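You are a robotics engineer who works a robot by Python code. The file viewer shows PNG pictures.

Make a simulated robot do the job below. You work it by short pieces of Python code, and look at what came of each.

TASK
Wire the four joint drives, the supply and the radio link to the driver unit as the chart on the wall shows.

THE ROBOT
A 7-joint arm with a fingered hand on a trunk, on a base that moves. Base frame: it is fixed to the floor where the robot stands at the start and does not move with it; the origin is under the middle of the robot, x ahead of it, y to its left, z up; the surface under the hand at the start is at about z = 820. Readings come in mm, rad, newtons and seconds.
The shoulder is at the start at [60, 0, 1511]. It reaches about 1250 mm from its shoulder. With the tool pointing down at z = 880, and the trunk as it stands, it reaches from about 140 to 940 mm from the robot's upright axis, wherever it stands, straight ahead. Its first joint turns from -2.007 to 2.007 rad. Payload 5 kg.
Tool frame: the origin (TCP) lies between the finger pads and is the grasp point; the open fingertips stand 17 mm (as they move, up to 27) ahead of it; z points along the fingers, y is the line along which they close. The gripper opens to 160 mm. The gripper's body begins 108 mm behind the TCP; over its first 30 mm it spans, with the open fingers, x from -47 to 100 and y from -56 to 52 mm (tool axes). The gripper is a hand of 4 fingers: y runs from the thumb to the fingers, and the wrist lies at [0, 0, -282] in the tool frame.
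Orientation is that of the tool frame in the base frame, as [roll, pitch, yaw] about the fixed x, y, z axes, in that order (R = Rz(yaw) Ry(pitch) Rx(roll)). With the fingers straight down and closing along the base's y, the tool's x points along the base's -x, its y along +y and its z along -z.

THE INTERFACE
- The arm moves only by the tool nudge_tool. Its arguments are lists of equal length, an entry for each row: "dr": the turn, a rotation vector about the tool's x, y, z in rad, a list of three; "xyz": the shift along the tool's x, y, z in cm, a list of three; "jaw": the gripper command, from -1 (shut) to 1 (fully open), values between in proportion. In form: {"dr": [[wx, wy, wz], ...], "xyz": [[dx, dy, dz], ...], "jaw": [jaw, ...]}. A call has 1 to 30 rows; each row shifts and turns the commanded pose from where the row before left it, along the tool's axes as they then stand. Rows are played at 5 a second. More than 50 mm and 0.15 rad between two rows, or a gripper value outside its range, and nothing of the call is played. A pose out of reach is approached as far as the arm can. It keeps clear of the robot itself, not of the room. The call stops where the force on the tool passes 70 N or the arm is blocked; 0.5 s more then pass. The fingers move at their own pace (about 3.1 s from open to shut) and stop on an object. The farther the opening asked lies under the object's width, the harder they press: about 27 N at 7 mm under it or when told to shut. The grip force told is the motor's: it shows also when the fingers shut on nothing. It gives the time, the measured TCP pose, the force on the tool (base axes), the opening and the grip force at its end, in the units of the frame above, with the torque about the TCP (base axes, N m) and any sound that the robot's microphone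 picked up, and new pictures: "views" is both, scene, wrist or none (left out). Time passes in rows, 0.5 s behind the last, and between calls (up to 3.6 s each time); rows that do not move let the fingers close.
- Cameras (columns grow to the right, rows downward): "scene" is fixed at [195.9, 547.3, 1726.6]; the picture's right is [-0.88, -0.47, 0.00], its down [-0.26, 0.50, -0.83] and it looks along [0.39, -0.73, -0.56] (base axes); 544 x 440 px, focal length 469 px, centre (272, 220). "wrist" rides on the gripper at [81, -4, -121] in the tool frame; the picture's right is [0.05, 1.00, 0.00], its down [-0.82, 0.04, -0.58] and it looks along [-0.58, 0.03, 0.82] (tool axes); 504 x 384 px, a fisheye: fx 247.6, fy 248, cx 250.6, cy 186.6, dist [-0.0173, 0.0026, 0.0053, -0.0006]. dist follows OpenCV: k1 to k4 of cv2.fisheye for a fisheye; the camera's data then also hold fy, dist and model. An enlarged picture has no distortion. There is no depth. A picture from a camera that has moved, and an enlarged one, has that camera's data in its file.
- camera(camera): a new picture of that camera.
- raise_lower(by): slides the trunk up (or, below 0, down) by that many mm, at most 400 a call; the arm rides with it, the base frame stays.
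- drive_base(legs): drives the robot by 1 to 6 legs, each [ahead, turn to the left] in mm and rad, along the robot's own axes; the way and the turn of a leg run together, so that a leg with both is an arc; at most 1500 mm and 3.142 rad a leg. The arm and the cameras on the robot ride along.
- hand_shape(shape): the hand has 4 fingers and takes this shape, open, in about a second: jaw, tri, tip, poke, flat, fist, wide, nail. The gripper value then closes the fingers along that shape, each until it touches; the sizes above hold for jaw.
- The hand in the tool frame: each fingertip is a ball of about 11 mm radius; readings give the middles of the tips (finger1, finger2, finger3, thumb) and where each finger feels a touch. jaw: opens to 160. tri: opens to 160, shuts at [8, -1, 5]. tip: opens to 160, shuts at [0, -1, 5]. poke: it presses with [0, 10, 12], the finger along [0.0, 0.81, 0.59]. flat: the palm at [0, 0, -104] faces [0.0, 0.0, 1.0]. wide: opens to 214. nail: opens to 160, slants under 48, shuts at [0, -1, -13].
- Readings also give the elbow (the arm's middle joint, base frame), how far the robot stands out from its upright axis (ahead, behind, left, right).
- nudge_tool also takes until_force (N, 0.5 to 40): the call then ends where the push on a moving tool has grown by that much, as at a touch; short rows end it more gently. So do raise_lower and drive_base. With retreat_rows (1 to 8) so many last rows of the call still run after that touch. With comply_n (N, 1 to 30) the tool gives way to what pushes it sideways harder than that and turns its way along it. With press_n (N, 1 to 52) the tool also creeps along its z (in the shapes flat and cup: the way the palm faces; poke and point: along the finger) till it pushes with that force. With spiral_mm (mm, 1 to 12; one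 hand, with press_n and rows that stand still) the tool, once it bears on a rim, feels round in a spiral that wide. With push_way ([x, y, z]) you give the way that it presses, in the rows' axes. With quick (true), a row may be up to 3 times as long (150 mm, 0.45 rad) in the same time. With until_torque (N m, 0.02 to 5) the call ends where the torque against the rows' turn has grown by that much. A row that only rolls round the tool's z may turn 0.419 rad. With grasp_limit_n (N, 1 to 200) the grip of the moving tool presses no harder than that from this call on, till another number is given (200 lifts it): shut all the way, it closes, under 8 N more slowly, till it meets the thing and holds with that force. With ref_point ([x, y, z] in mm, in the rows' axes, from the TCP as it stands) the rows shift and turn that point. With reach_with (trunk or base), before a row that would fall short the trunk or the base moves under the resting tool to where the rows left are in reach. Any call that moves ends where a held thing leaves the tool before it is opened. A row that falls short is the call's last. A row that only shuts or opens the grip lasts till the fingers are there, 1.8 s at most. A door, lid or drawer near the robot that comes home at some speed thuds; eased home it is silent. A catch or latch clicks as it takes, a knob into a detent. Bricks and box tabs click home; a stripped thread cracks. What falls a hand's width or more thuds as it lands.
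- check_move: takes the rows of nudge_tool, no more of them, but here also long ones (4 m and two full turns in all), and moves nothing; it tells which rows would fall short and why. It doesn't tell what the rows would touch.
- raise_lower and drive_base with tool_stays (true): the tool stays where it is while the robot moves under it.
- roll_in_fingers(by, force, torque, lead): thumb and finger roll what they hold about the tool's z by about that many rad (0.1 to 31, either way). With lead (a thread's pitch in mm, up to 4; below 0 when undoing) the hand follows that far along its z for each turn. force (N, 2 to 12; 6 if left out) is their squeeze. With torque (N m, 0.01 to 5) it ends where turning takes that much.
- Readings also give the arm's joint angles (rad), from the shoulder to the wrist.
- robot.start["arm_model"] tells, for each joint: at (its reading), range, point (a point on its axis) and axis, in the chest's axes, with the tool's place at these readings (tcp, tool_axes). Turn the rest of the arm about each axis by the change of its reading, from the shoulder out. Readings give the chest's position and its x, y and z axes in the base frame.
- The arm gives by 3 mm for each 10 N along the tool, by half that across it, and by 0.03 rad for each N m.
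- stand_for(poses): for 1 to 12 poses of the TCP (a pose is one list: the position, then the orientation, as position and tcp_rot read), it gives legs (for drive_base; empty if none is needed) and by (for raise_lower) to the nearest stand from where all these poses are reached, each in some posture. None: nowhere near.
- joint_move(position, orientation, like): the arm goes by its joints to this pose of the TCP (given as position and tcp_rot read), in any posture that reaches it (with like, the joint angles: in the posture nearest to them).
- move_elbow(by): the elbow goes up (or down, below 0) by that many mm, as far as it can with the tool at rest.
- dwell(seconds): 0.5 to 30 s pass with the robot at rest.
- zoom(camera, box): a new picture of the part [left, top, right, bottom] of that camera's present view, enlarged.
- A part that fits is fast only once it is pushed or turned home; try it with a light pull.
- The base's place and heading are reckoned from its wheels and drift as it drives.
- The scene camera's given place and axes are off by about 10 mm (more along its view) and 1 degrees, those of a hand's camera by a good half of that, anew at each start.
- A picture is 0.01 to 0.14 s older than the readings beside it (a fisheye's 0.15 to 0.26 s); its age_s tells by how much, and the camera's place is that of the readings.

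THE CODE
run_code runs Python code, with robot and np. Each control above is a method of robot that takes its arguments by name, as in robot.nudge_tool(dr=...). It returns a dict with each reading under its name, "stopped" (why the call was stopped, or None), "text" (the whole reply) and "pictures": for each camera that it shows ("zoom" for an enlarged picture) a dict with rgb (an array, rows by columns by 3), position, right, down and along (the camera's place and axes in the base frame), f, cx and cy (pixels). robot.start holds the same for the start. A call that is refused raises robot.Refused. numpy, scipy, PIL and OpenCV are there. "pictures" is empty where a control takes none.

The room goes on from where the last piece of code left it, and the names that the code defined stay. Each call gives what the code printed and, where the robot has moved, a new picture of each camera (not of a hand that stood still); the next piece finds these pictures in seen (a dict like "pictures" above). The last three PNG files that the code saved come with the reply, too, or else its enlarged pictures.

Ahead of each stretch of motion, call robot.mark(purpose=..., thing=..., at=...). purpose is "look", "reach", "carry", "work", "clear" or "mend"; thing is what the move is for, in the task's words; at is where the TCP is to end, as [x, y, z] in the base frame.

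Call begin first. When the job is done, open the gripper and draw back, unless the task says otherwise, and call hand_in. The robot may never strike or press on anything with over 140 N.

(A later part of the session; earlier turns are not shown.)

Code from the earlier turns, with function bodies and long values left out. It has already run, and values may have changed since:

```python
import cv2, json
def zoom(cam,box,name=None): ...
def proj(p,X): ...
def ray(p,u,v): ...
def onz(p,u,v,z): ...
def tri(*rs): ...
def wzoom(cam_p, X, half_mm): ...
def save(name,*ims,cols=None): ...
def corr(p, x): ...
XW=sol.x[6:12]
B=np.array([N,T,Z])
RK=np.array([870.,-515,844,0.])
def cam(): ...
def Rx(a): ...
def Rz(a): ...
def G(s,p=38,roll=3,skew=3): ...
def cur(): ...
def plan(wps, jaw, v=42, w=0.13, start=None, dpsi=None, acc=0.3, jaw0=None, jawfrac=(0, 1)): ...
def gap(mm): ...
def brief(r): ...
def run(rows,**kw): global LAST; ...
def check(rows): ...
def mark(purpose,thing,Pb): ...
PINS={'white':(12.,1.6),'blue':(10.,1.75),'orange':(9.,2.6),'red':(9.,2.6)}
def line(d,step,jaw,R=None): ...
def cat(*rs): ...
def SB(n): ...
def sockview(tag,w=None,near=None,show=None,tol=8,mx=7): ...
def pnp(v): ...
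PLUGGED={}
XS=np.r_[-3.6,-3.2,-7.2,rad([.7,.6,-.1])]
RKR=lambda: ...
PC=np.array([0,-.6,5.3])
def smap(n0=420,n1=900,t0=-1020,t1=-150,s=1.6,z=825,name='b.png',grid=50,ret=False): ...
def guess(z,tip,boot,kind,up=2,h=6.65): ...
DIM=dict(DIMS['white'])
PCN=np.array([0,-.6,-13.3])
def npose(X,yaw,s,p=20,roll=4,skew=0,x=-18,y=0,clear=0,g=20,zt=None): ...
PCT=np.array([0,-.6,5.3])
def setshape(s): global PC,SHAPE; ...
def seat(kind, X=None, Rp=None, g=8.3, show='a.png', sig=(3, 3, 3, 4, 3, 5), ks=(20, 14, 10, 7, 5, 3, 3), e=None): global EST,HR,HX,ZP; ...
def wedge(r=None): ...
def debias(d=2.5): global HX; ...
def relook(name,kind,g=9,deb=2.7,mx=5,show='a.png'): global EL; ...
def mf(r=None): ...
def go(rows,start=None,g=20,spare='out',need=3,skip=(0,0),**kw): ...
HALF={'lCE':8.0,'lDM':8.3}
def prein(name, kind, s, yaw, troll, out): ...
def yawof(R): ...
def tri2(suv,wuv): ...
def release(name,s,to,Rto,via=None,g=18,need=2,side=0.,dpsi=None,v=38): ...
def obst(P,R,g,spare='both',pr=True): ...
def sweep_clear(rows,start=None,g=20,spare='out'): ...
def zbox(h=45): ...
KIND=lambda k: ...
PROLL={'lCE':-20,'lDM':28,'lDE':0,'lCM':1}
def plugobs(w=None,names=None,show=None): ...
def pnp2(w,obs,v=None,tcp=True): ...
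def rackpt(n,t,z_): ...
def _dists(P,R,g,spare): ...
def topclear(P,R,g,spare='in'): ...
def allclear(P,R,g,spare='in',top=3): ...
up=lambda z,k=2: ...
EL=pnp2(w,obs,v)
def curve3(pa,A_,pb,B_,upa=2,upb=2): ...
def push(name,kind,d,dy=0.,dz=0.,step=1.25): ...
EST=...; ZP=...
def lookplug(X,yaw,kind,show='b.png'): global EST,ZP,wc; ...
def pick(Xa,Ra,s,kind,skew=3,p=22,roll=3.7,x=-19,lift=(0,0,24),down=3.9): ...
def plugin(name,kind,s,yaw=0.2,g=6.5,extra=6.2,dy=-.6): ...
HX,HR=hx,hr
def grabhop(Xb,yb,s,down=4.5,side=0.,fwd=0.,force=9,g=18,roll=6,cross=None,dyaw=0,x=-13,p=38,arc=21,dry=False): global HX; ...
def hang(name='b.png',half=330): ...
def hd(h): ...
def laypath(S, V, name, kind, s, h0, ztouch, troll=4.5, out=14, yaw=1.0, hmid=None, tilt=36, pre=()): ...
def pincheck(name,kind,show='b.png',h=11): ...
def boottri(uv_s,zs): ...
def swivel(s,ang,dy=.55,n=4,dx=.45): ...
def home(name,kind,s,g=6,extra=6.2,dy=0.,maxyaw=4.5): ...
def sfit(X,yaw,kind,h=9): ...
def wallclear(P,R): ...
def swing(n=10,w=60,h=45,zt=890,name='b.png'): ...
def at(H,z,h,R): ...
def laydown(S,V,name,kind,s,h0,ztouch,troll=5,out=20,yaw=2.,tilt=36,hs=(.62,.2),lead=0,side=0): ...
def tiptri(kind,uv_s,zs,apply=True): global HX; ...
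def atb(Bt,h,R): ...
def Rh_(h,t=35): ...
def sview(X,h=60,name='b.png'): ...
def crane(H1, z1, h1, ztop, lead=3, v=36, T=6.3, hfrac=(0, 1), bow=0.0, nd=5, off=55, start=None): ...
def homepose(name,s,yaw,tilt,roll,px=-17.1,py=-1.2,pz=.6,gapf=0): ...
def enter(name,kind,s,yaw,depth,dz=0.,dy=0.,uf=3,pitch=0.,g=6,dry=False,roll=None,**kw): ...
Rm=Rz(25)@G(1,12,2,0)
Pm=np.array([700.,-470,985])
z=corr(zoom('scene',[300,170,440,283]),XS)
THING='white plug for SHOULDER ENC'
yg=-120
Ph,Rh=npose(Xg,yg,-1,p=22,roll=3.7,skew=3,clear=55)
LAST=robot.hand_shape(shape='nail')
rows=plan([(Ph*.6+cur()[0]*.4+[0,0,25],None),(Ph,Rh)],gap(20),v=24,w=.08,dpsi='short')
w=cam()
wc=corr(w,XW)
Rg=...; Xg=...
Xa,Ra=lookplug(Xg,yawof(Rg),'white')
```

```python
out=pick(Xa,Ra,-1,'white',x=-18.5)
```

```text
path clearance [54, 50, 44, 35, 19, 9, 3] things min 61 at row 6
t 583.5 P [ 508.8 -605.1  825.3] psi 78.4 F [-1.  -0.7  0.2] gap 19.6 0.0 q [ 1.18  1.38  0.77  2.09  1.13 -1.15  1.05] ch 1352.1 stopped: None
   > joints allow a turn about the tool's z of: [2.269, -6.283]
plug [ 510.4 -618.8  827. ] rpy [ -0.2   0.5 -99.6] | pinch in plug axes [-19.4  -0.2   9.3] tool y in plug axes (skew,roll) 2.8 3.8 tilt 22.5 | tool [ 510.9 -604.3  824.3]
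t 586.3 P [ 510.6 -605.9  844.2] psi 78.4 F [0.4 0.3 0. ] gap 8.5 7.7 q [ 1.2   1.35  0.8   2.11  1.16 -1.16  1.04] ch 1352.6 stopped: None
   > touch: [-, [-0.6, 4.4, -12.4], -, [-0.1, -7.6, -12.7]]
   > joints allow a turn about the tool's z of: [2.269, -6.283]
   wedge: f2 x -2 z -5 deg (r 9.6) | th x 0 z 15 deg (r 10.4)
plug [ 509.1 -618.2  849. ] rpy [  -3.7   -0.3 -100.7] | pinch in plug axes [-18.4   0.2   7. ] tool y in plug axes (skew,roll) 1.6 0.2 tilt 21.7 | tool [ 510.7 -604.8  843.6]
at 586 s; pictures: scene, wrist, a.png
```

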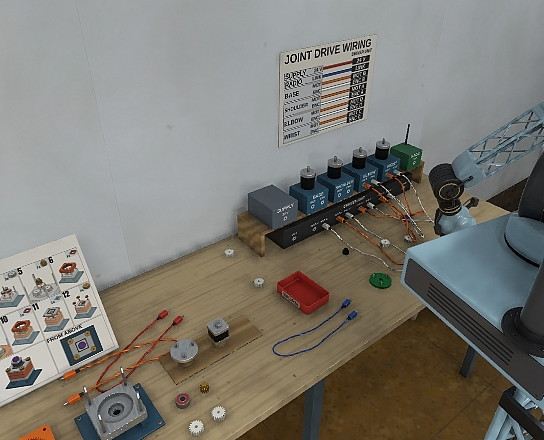

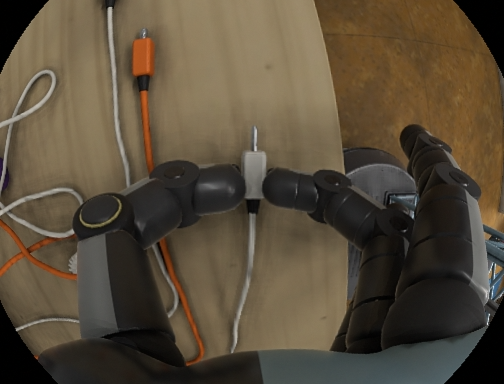

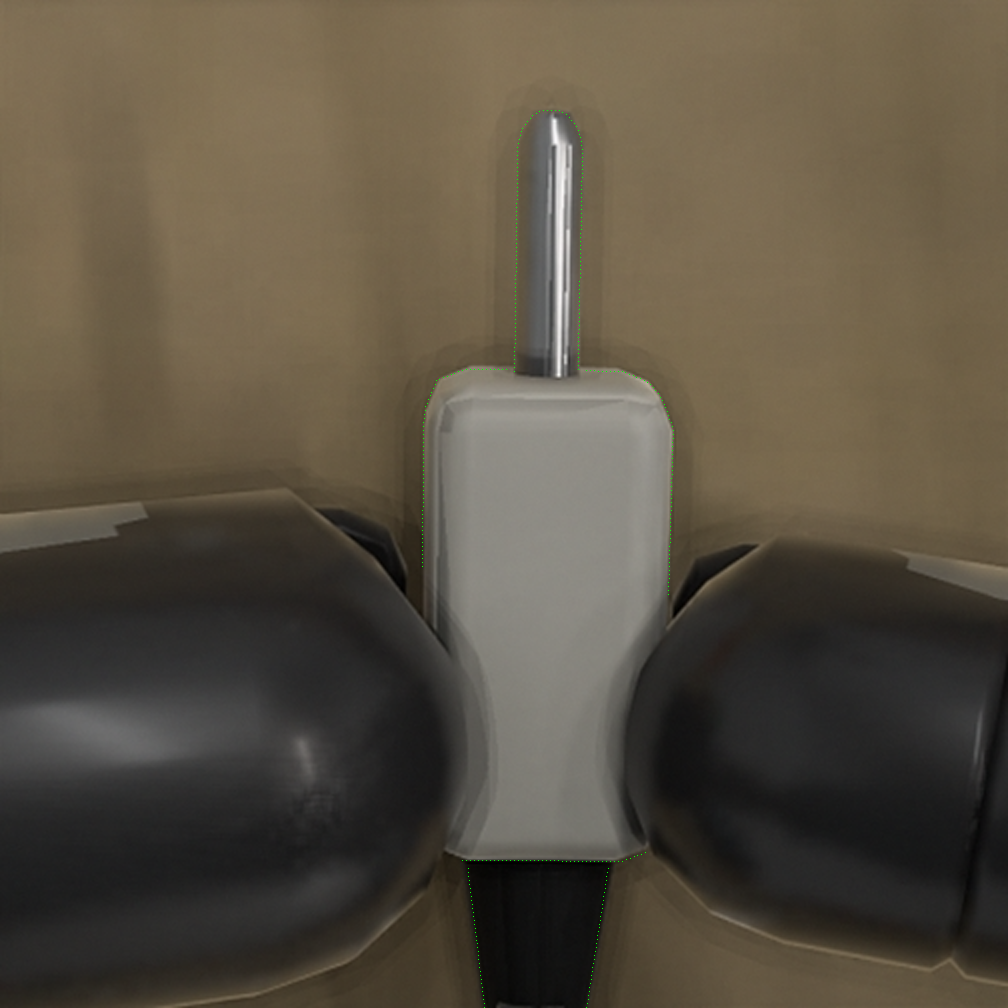

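```python
for rl in (30,33,36,39):
    Pt,Rt=prein('uSE','white',-1,.5,rl,-13.9);print(rl,allclear(Pt,Rt,7,'in',top=5))
Pt,Rt=prein('uSE','white',-1,.5,36,13)
def Rc(h,roll,s=-1,tilt=22): return Rz(h)@G(s,tilt,roll,0)
wps=[(np.array([535.,-600,885]),Rc(-88,5)),(np.array([620.,-560,945]),Rc(-50,15)),(np.array([730.,-505,965]),Rc(-15,30)),(Pt+[-30,0,8],Rt),(Pt,Rt)]
rows=plan(wps,-1,v=26,w=.13,acc=.25,dpsi='short');sweep_clear(rows,None,7,'in');check(rows);print(Pt)
```

```text
30 spare/drv-60 -2.7, sparenail/drv-60 -1.5, sparenail/mot-60 0.9, spare/mot-60 4.0, th/drv60 5.6
33 spare/drv-60 1.5, sparenail/mot-60 1.6, sparenail/drv-60 3.4, spare/mot-60 5.2, th/drv60 5.6
36 sparenail/mot-60 2.6, th/drv60 5.6, spare/drv-60 5.6, spare/mot-60 6.6, thnail/drv60 7.2
39 sparenail/mot-60 3.9, th/drv60 5.6, thnail/drv60 7.2, f2nail/drv60 8.1, spare/mot-60 8.3
path clearance [15, 25, 38, 55, 71, 87, 102, 115, 121, 124, 127, 129, 126, 111, 93, 71, 47, 29, 17, 11] things min 74 at row 0
20 rows: every row is in reach
fingertips at the last pose, as now bent (base frame): [[553.0, -859.0, 999.0], [554.0, -782.0, 952.0], [493.0, -850.0, 989.0], [566.0, -757.0, 936.0]]
[ 833.  -479.3  934.3]
at 586 s; pictures: scene, wrist
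```

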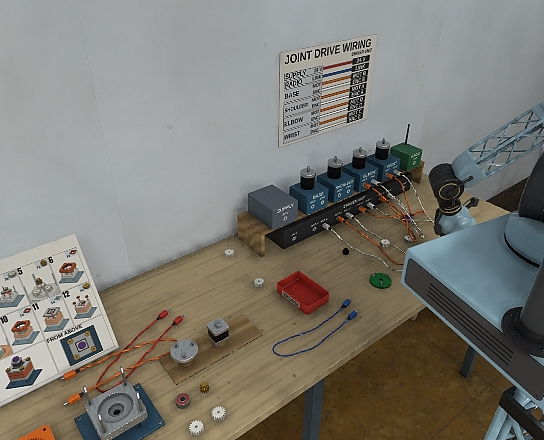

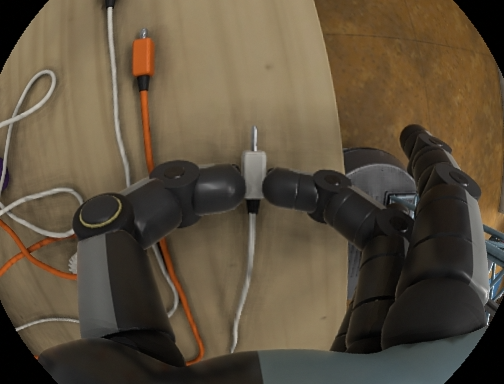

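```python
mark('carry',THING,Pt)
r=run(rows,grasp_limit_n=27);F0=mf();wedge()
X,Rp=relook('uSE','white',g=7,deb=1.0)
w,obs=plugobs();EL2=pnp2(w,obs)
z=corr(zoom('scene',[300,150,460,279]),XS);save('c.png',up(z));zs=pincheck('uSE','white')
```

```text
t 590.8 P [ 831.9 -480.   935.1] psi 184.3 F [-0.3  0.6 -0.9] gap 6.2 12.4 q [ 0.59  1.2   0.72  1.94  0.93 -1.11 -0.21] ch 1352.0 stopped: None
   > touch: [-, [0.0, 5.3, -13.1], -, [0.3, -7.1, -12.4]]
   > joints allow a turn about the tool's z of: [2.967, -6.109]
   mean F (bench) [-0.3  0.6 -0.9]
   wedge: f2 x 6 z -14 deg (r 8.5) | th x 1 z 8 deg (r 10.3)
pnp [] cost 0.0 shift [0. 0. 0.] turn [0. 0. 0.]
plug [ 845.6 -476.1  939.1] rpy [-35.5  -0.5  -0.5] | pinch in plug axes [-18.7   0.4   7.1] tool y in plug axes (skew,roll) 1.9 0.6 tilt 21.2 | tool [ 831.7 -479.4  934.9]
tip-socket [-13.9   0.5   1.7] face gap 27.8
lCE [-0.9  0.5  0.1] [-13.2  -0.4  -0.3]
lDM [-1.   0.1  0.4] [22.3 -1.7 -0.3]
lDE [-3.2  0.2  0.2] [ 0.8 -1.  -2.9]
lCM [-1.2  0.6 -0. ] [-8.  -0.3  0.8]
uEM [-1.  0. -0.] [-33.1  -0.2   1.3]
uEE [-1.5  0.7  0.3] [34.1  0.1 -0.4]
uWM [-0.8  0.4  0.1] [38.3 -0.7  2. ]
lAE [-1.1  0.6  0. ] [ 1.5  0.1 -0.3]
lBE [-0.8  0.6  0.1] [-6.2  0.1  0.1]
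lBM [-1.4  0.8 -0. ] [-4.4  0.3 -0.4]
pnp2 ['lCE', 'lDM', 'lDE', 'lCM', 'uEM', 'uEE', 'uWM', 'lAE', 'lBE', 'lBM']  cost 7.6 shift [ 0.9 -0.7 -0.2] turn [ 0.05 -0.03  0.01]
at 591 s; pictures: scene, wrist, a.png, c.png, b.png
```

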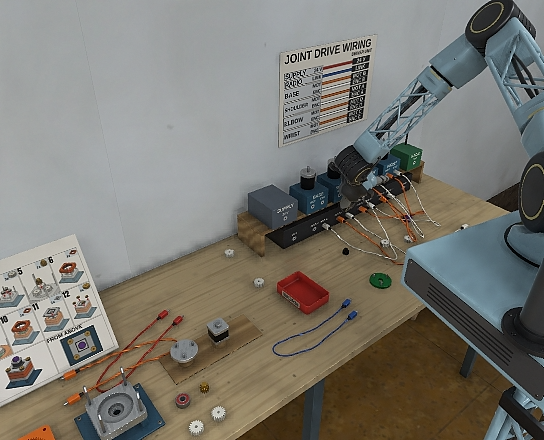

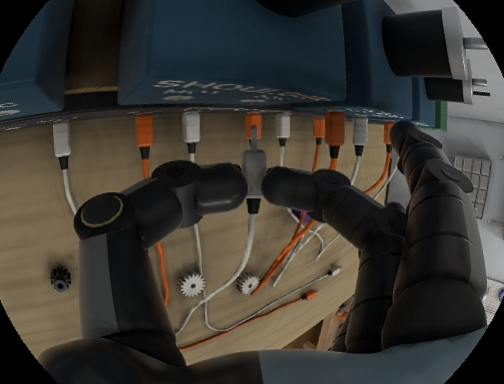

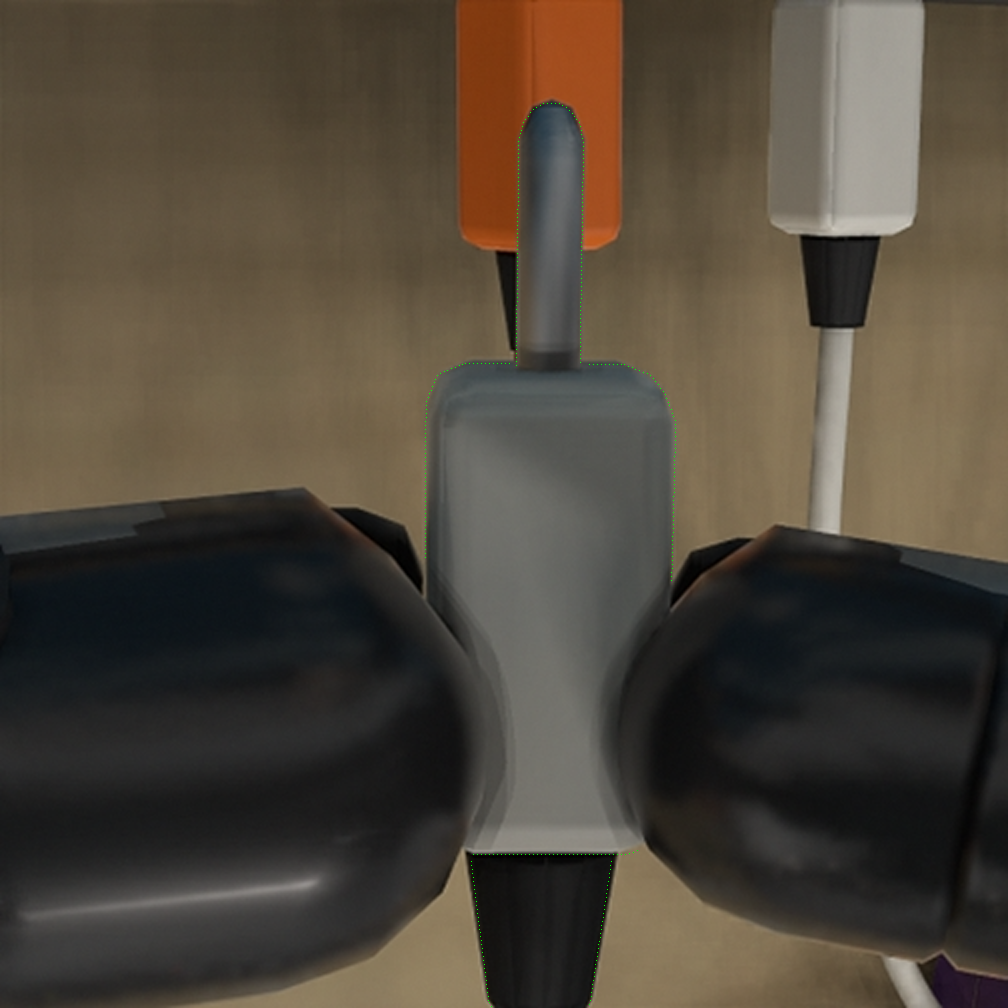

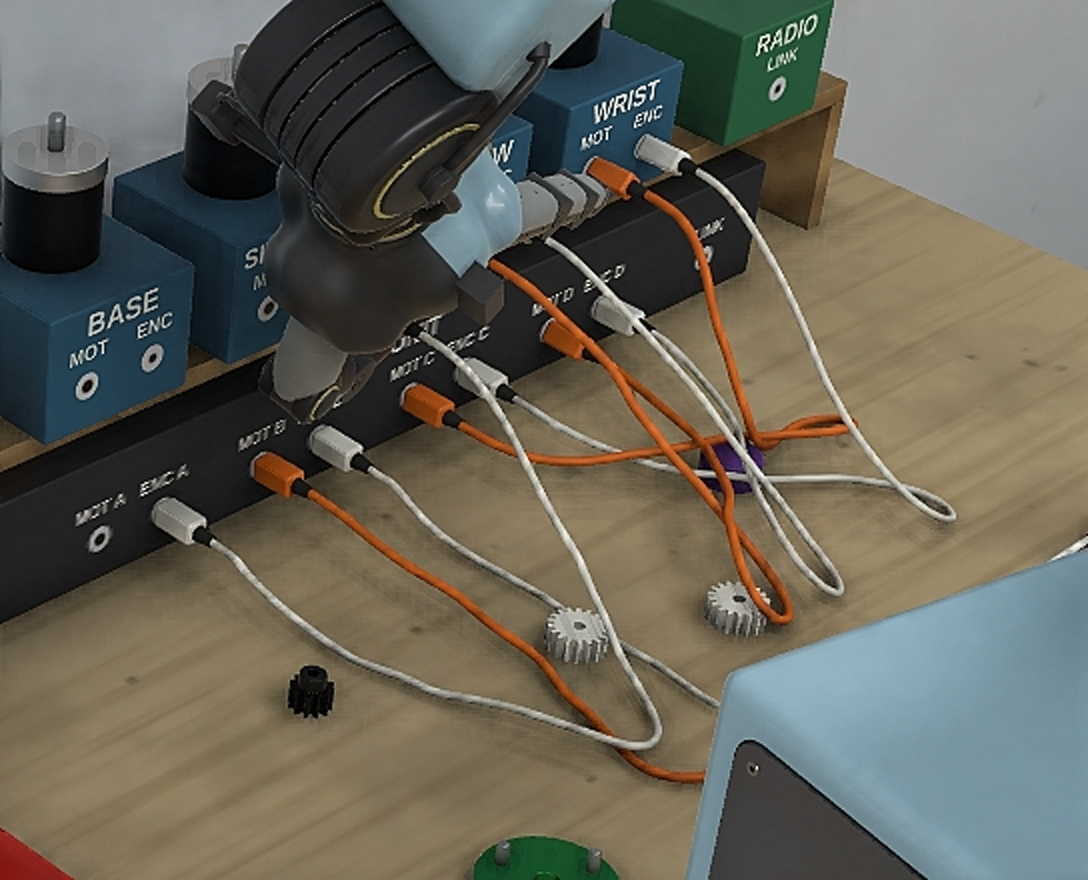

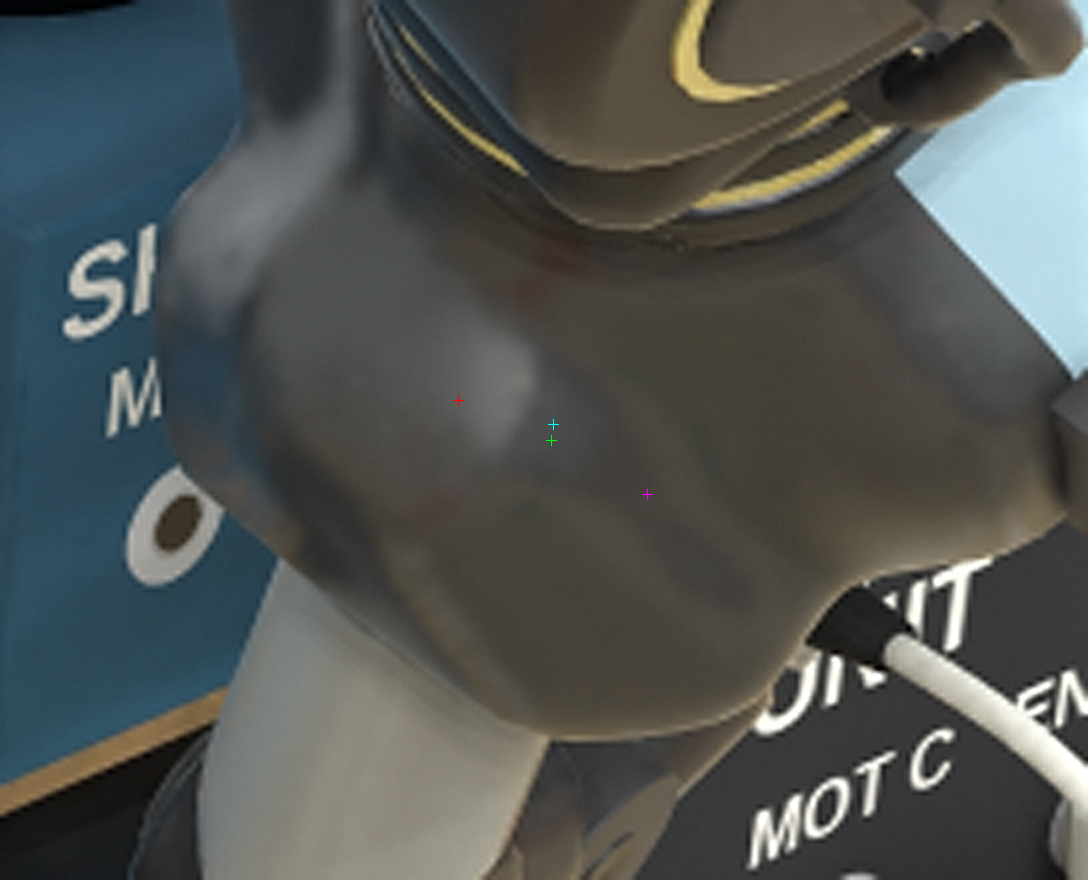

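```python
X,Rp=seat('white',g=7,sig=(3,3,3,4,4,6),e=EL2,show=None)
def boottri(uv_s,zs,apply=True):
    P,R=EST;X=P+R@HX;Rp=R@HR;T=X-(DIM['L']+DIM['bl'])*Rp[:,0];o=np.array(ZP['position']);d=B.T@T-o;d/=np.linalg.norm(d)
    Q,e=tri((o,d),ray(zs,uv_s[0]/2,uv_s[1]/2));k=(Q-B.T@T)@d;print('boot by two cameras',B@Q,e,'model',T,'along ray %.1f'%k)
    if apply: debias(-k)
boottri((899,648),zs,apply=False)
im=up(zs);P,R=EST
for dz in (-2,0,2):
    q=proj(zs,B.T@(X-(DIM['L']+DIM['bl'])*Rp[:,0]-dz*R[:,2]))*2;cv2.drawMarker(im,(int(q[0]),int(q[1])),(0,255,0) if dz==0 else (255,0,0),0,9)
save('a.png',cv2.resize(im[540:740,780:1020],None,fx=3,fy=3));print(DIM,X+13.9*Rp[:,0]-SB('uSE'))
```

```text
plug [ 846.6 -476.8  938.9] rpy [-35.4  -0.7  -0.5] | pinch in plug axes [-18.7   0.5   7.1] tool y in plug axes (skew,roll) 1.9 0.7 tilt 21.1 | tool [ 832.7 -480.1  934.7]
boot by two cameras [ 810.8 -476.7  937.6] [0.33, 0.33] model [ 811.  -476.5  938.5] along ray 0.8
{'L': 25.6, 'W': 13.0, 'c': 2.1, 'bl': 10.0, 'br0': 4.15, 'br1': 2.9} [-13.   -0.7   0.7]
at 591 s; pictures: a.png
```

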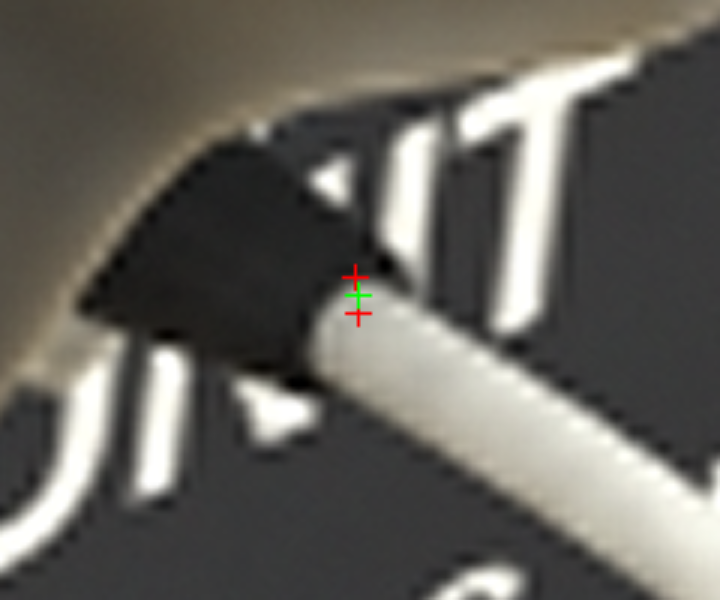

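```python
def relook2(name,kind,g=4,show='a.png',useplugs=None):
    # pin partly hidden: keep pitch and height as known
    global EL
    if useplugs is None: useplugs=HR[0,0]>0 and name[0]=='u'
    if useplugs:
        import io,contextlib
        with contextlib.redirect_stdout(io.StringIO()): w,obs=plugobs()
        EL=pnp2(w,obs)
    else:
        v=sockview(name,near=name,mx=5);EL=pnp(v)
    X,Rp=seat(kind,g=g,sig=(2,2,.3,2,.3,6),e=EL,show=show)
    print('tip-socket',X+PINS[kind][0]*Rp[:,0]-SB(name),'face gap %.1f'%((SB(name)-X)@RKR()[:,0]));return X,Rp
ok=plugin('uSE','white',-1);print(ok)
```

```text
at the mouth: sparenail/mot-60 3.8, spare/drv-60 5.5, th/drv60 6.9, spare/mot-60 7.7 | home: sparenail/mot-60 2.9, spare/drv-60 5.5, th/drv60 5.9
t 594.0 P [ 851.8 -479.5  934.3] psi 184.5 F [ 3.4  0.  -0.2] gap 6.4 27.3 q [ 0.57  1.21  0.72  1.89  0.96 -1.09 -0.26] ch 1352.0 stopped: stopped in row 14: the force on the tool changed by as much as was asked; the commanded pose now lies on the row's line, as far along as the tool got
   > touch: [-, [0.3, 5.9, -11.7], -, [0.0, -6.7, -12.1]]
   > joints allow a turn about the tool's z of: [3.142, -6.283]
   > stopped in row 14: the force on the tool changed by as much as was asked; the commanded pose now lies on the row's line, as far along as the tool got
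   mean F (bench) [ 3.4  0.  -0.2]
   wedge: f2 x 2 z -8 deg (r 6.4) | th x -2 z 16 deg (r 11.1)
pnp2 ['lCE', 'lDM', 'lDE', 'lCM', 'uEM', 'uEE', 'uWM', 'lAE', 'lBE', 'lBM']  cost 19.6 shift [ 1.9  0.8 -0.6] turn [ 0.03 -0.05 -0.04]
plug [ 865.9 -476.   938.3] rpy [-35.6  -0.6  -1.1] | pinch in plug axes [-18.4   0.4   7. ] tool y in plug axes (skew,roll) 1.0 0.6 tilt 21.1 | tool [ 852.3 -479.2  934. ]
tip-socket [ 6.3 -0.1  0.1] face gap 7.6
t 596.9 P [ 858.8 -479.7  934.7] psi 184.5 F [-14.6  -0.4   2. ] gap 6.4 27.4 q [ 0.56  1.21  0.72  1.86  0.98 -1.09 -0.27] ch 1351.6 stopped: None
   > mean force: [-12.39, 5.66, 1.62]
   > touch: [-, [-1.0, 5.8, -11.2], -, [0.2, -7.2, -10.7]]
   > joints allow a turn about the tool's z of: [3.142, -6.283]
   > heard: snap
   mean F (bench) [-13.6   0.1   1.6]
pnp2 ['lCE', 'lDM', 'lDE', 'lCM', 'uEM', 'uEE', 'uWM', 'lAE', 'lBE', 'lBM']  cost 28.7 shift [ 0.1 -1.1  0.1] turn [0.16 0.05 0.08]
plug [ 873.3 -475.6  938.6] rpy [-35.5  -0.8  -1. ] | pinch in plug axes [-17.4   0.6   7. ] tool y in plug axes (skew,roll) 1.0 0.6 tilt 21.1 | tool [ 860.7 -478.7  934.1]
tip-socket [13.7  0.3  0.4] face gap 0.2
t 598.3 P [ 858.3 -479.6  934.7] psi 184.5 F [ 7.8 -1.2  0.3] gap 5.6 26.7 q [ 0.56  1.21  0.72  1.87  0.98 -1.09 -0.26] ch 1351.1 stopped: None
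   > mean force: [6.07, -4.05, 0.25]
   > touch: [-, [0.2, 6.5, -10.8], -, [0.3, -7.0, -11.3]]
   > joints allow a turn about the tool's z of: [3.142, -6.283]
   mean F (bench) [ 7.2 -1.2  0.2]
True
at 598 s; pictures: scene, wrist, c.png, b.png, a.png
```

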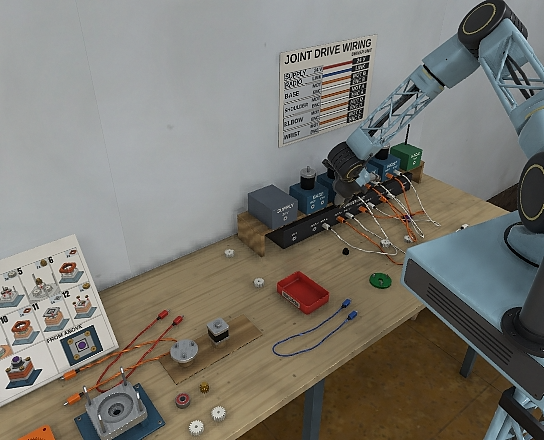

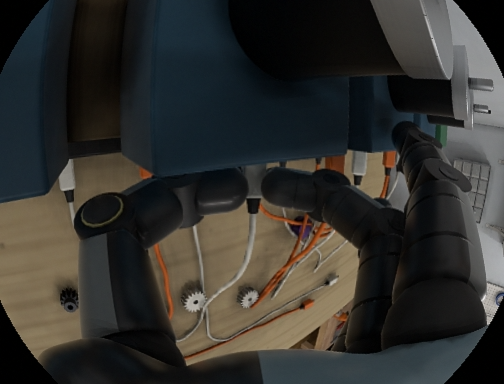

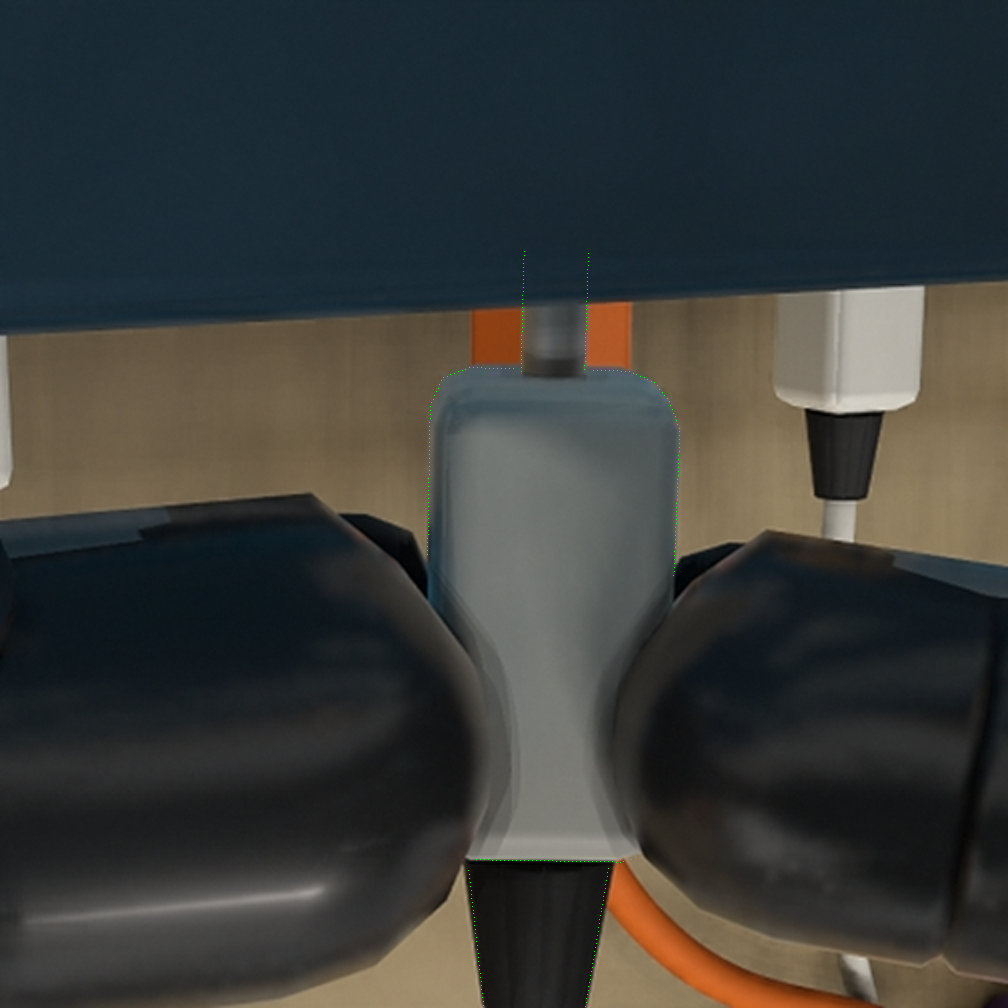

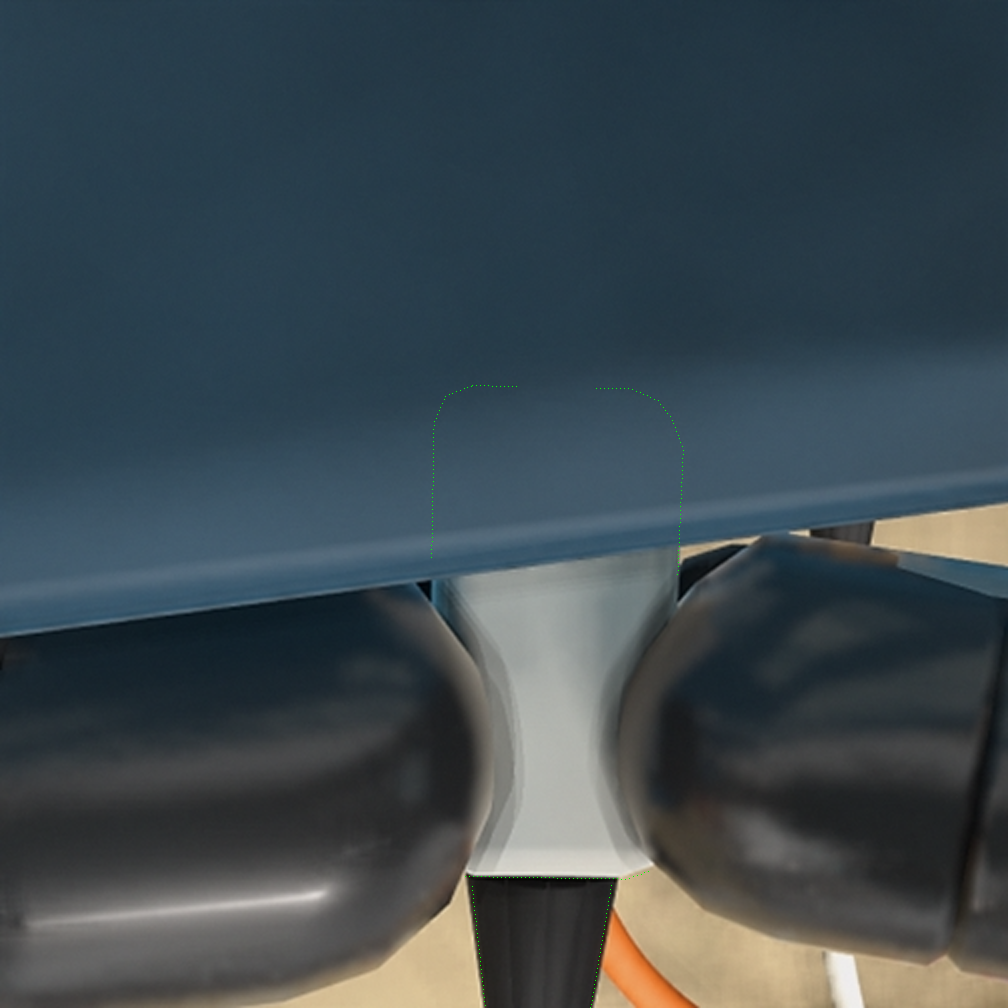

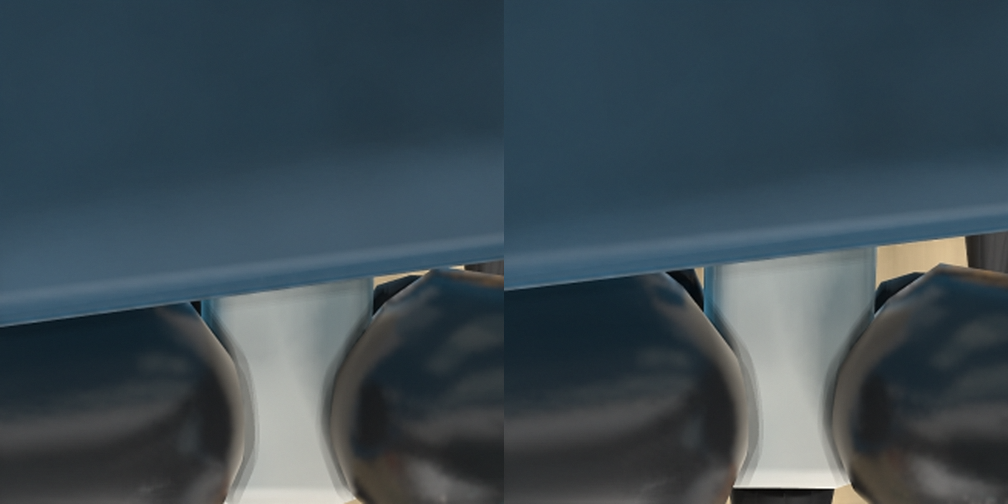

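```python
PLUGGED['uSE']='W1';HALF['uSE']=8.5;PROLL['uSE']=-35
smap(560,900,140,600,s=2.3,z=825,name='a.png')
z=sview([745,400,830],h=75,name='b.png')
```

```text
at 598 s; pictures: a.png, b.png
```

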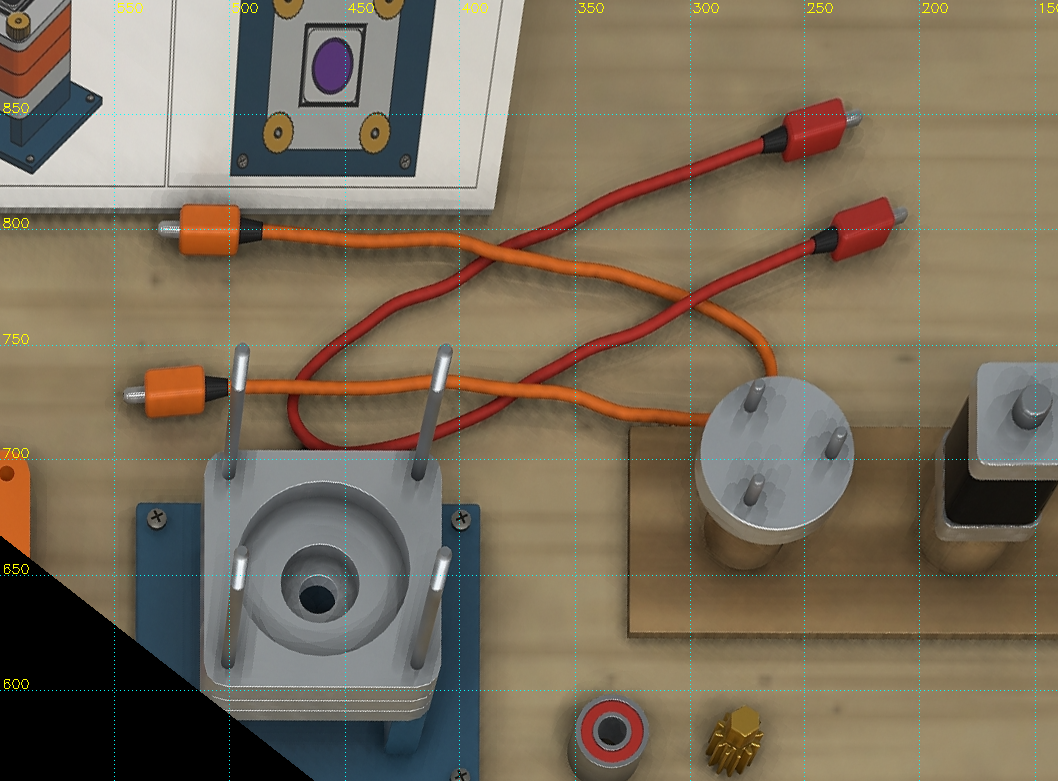

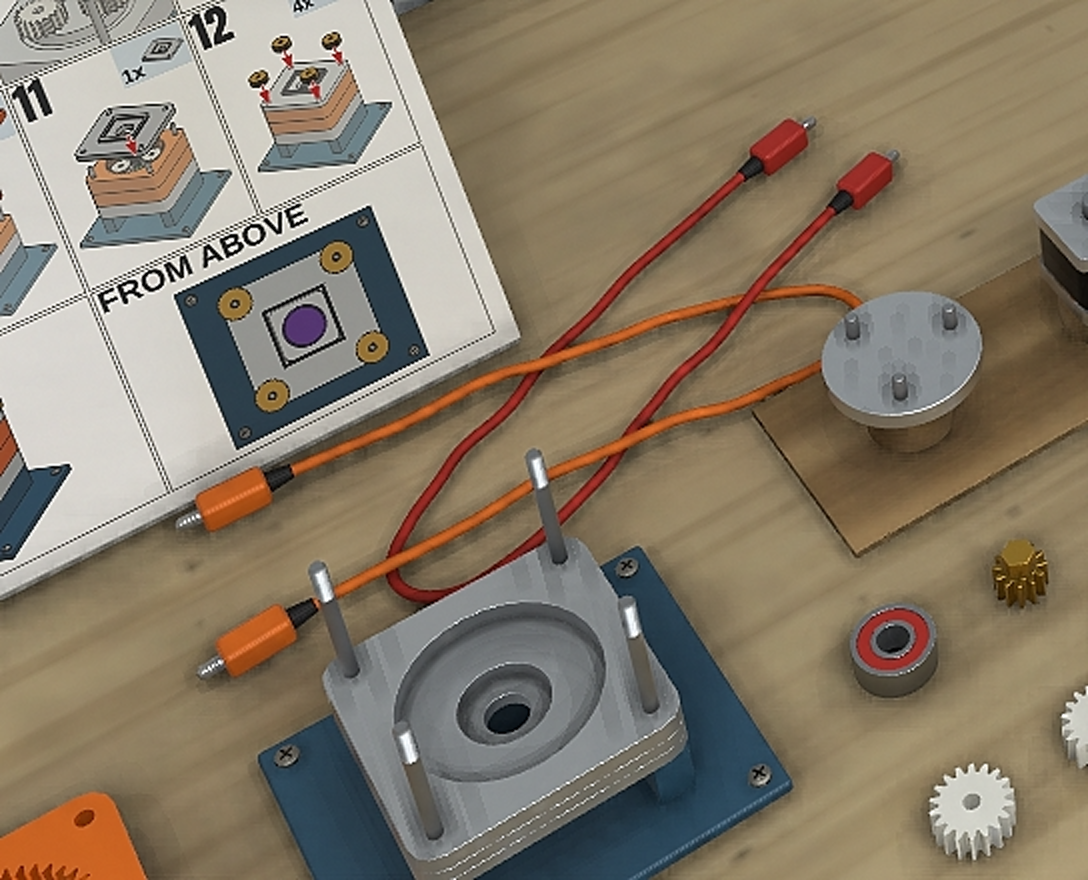

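```python
print(PC,PCN,PCT,HX,RK)
def nhome(name,s,yaw,tilt,roll,px=-18.3,pz=7.0,py=0):
    Rp=RKR()@Rx(s*roll);R=RKR()@Rz(s*yaw)@G(s,tilt,roll,0);return SB(name)+Rp@np.array([px,py,pz])-R@PC,R
for s in (-1,1):
  for tilt in (22,30):
    for roll in (10,15,20,24,28,32):
        print('lAM',s,tilt,roll,allclear(*nhome('lAM',s,2.5,tilt,roll),6.5,top=4))
```

```text
[  0.   -0.6 -13.3] [  0.   -0.6 -13.3] [ 0.  -0.6  5.3] [13.7 -0.4 -0.5] [ 873.3 -515.1  844.3   -0. ]
lAM -1 22 10 sparenail/driver -22.3, spare/driver -21.7, cam/drv180 -0.3, spare/BlBM 0.4
lAM -1 22 15 sparenail/driver -22.3, spare/driver -21.8, cam/drv180 -3.3, spare/shelf -0.6
lAM -1 22 20 spare/driver -21.9, sparenail/driver -18.9, spare/shelf -3.2, spare/drv180 -2.5
lAM -1 22 24 spare/driver -16.4, sparenail/driver -12.2, spare/shelf -5.3, spare/drv180 -4.3
lAM -1 22 28 cam/supply -11.0, spare/driver -10.5, sparenail/driver -9.6, spare/shelf -7.3
lAM -1 22 32 cam/supply -20.4, spare/drv180 -8.9, spare/shelf -8.8, spare/driver -4.8
lAM -1 30 10 sparenail/driver -23.6, spare/driver -22.1, spare/BlBM -0.3, f2/PlAE 2.1
lAM -1 30 15 spare/driver -22.1, sparenail/driver -21.4, spare/BlBM -0.7, sparenail/BlBM 0.1
lAM -1 30 20 spare/driver -18.0, sparenail/driver -13.3, spare/shelf -2.5, sparenail/BlBM -1.3
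lAM -1 30 24 spare/driver -12.0, sparenail/driver -12.0, spare/shelf -5.2, cam/supply -2.8
lAM -1 30 28 cam/supply -13.6, spare/shelf -7.3, spare/driver -6.2, sparenail/driver -5.4
lAM -1 30 32 cam/supply -17.9, spare/shelf -10.0, spare/drv180 -4.5, spare/driver -0.7
lAM 1 22 10 sparenail/driver -22.3, spare/driver -21.7, th/PlAE -12.9, th/BlAE -5.5
lAM 1 22 15 sparenail/driver -22.3, spare/driver -21.8, th/PlAE -16.4, th/BlAE -6.3
lAM 1 22 20 spare/driver -21.9, sparenail/driver -18.9, th/PlAE -17.8, th/BlAE -7.5
lAM 1 22 24 spare/driver -16.4, th/PlAE -15.9, sparenail/driver -12.2, th/BlAE -7.5
lAM 1 22 28 th/PlAE -13.1, spare/driver -10.5, sparenail/driver -9.6, th/BlAE -7.6
lAM 1 22 32 th/PlAE -12.5, spare/shelf -8.8, th/BlAE -7.2, spare/driver -4.8
lAM 1 30 10 sparenail/driver -23.6, spare/driver -22.1, th/PlAE -13.3, th/BlAE -6.5
lAM 1 30 15 spare/driver -22.1, sparenail/driver -21.4, th/PlAE -16.8, th/BlAE -7.9
lAM 1 30 20 spare/driver -18.0, th/PlAE -17.7, sparenail/driver -13.3, th/BlAE -8.9
lAM 1 30 24 th/PlAE -15.5, spare/driver -12.0, sparenail/driver -12.0, th/BlAE -8.8
lAM 1 30 28 th/PlAE -12.7, th/BlAE -9.0, spare/shelf -7.3, spare/driver -6.2
lAM 1 30 32 th/PlAE -12.3, spare/shelf -10.0, th/BlAE -8.1, spare/supply -1.7
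at 598 s; pictures: none, as the robot has not moved
```

```python
THING='last orange cable (by its bend)'
Ra_=Rz(10)@G(1,0,3.7,0);Pa_=np.array([748.,266,885]);print(allclear(Pa_,Ra_,15,'out'));obst(Pa_,Ra_,15,'out');obst(Pa_-[0,0,67],Ra_,15,'out')
P0,R0=cur()
via=[(np.array([800.,-455,1000]),None),(np.array([745.,-250,1035]),Rz(135)@G(1,0,0,0)),(np.array([750.,100,1030]),Rz(45)@G(1,0,2,0)),(np.array([750.,245,960]),Ra_)]
import io,contextlib
def reldry(name,s,to,Rto,via=None,g=18,side=0.,dpsi=None,v=38,gend=None):
    P0,R0=cur();F=B@np.array(LAST.get('mean force',LAST['force']))
    d=np.array([F[0]/2.1*.8,0,0])+side*R0[:,1];up_=-R0[:,2]*[0,1,1];up_/=np.linalg.norm(up_)
    P1=P0+d*[0,1,1]+2*up_
    rows=cat(line(d,9,gap(g),R0),line(2*up_,3,gap(g),R0),plan([(P1+22*up_+[-6,0,0],R0)]+(via or [])+[(to,Rto)],gap(gend or max(g,19)),start=(P1,R0),v=v,dpsi=dpsi))
    sweep_clear(rows,None,g,'out');check(rows);return rows
rows=reldry('uSE',-1,Pa_,Ra_,via,g=18,dpsi='short',v=44,gend=18)
```

```text
th/table 65.3, f2nail/table 67.3, thnail/table 67.6
   things: sparenail/gearbox 3.1, spare/easel 30.1, f2/carrier 41.5
   things: sparenail/gearbox 3.1, f2/board 20.0, spare/carrier 20.2
path clearance [0, 0, 6, 19, 48, 67, 77, 85, 92, 98, 103, 106, 106, 104, 101, 98, 98, 103, 112, 123, 137, 151, 165, 181, 199, 211, 206, 198, 186, 169, 139, 103, 78, 65] things min 6 at row 33
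34 rows: every row is in reach
fingertips at the last pose, as now bent (base frame): [[780.0, 35.0, 888.0], [790.0, -52.0, 899.0], [839.0, 20.0, 888.0], [783.0, -80.0, 900.0]]
at 598 s; pictures: scene, wrist
```

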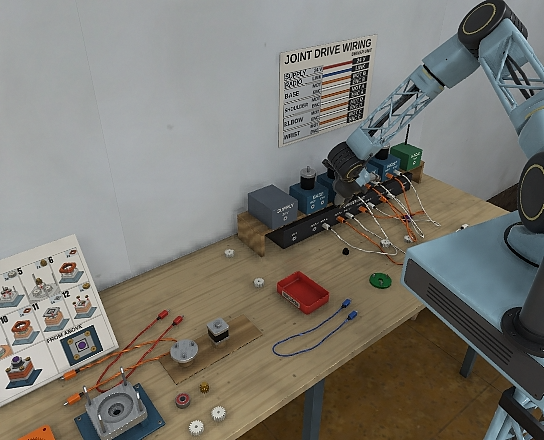

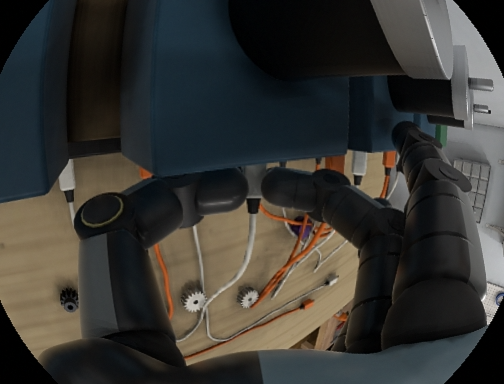

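```python
mark('clear','plug in SHOULDER ENC',cur()[0]+[-60,20,60])
a={k:v[:8] for k,v in rows.items()};b={k:v[8:] for k,v in rows.items()}
mark('reach',THING,Pa_)
r=run(rows)
w=cam();wc=corr(w,XW);save('a.png',up(w))
z=corr(wzoom(wc,B.T@np.array([745,280,822.]),75),XW);save('b.png',up(z))
```

```text
t 602.2 P [ 744.  -142.7 1035.7] psi 109.6 F [ 0.6 -0.3  0.3] gap 17.8 0.1 q [ 0.48  1.05  1.06  2.    1.92 -0.94  0.73] ch 1352.0 stopped: None
   > joints allow a turn about the tool's z of: [2.967, -3.665]
t 605.9 P [743.9 265.7 885.4] psi 10.3 F [-0.6 -0.3 -0.2] gap 17.8 0.1 q [-0.4   1.26  0.7   1.48  2.16 -0.74  2.68] ch 1351.6 stopped: None
   > joints allow a turn about the tool's z of: [0.698, -5.76]
at 606 s; pictures: scene, wrist, a.png, b.png
```

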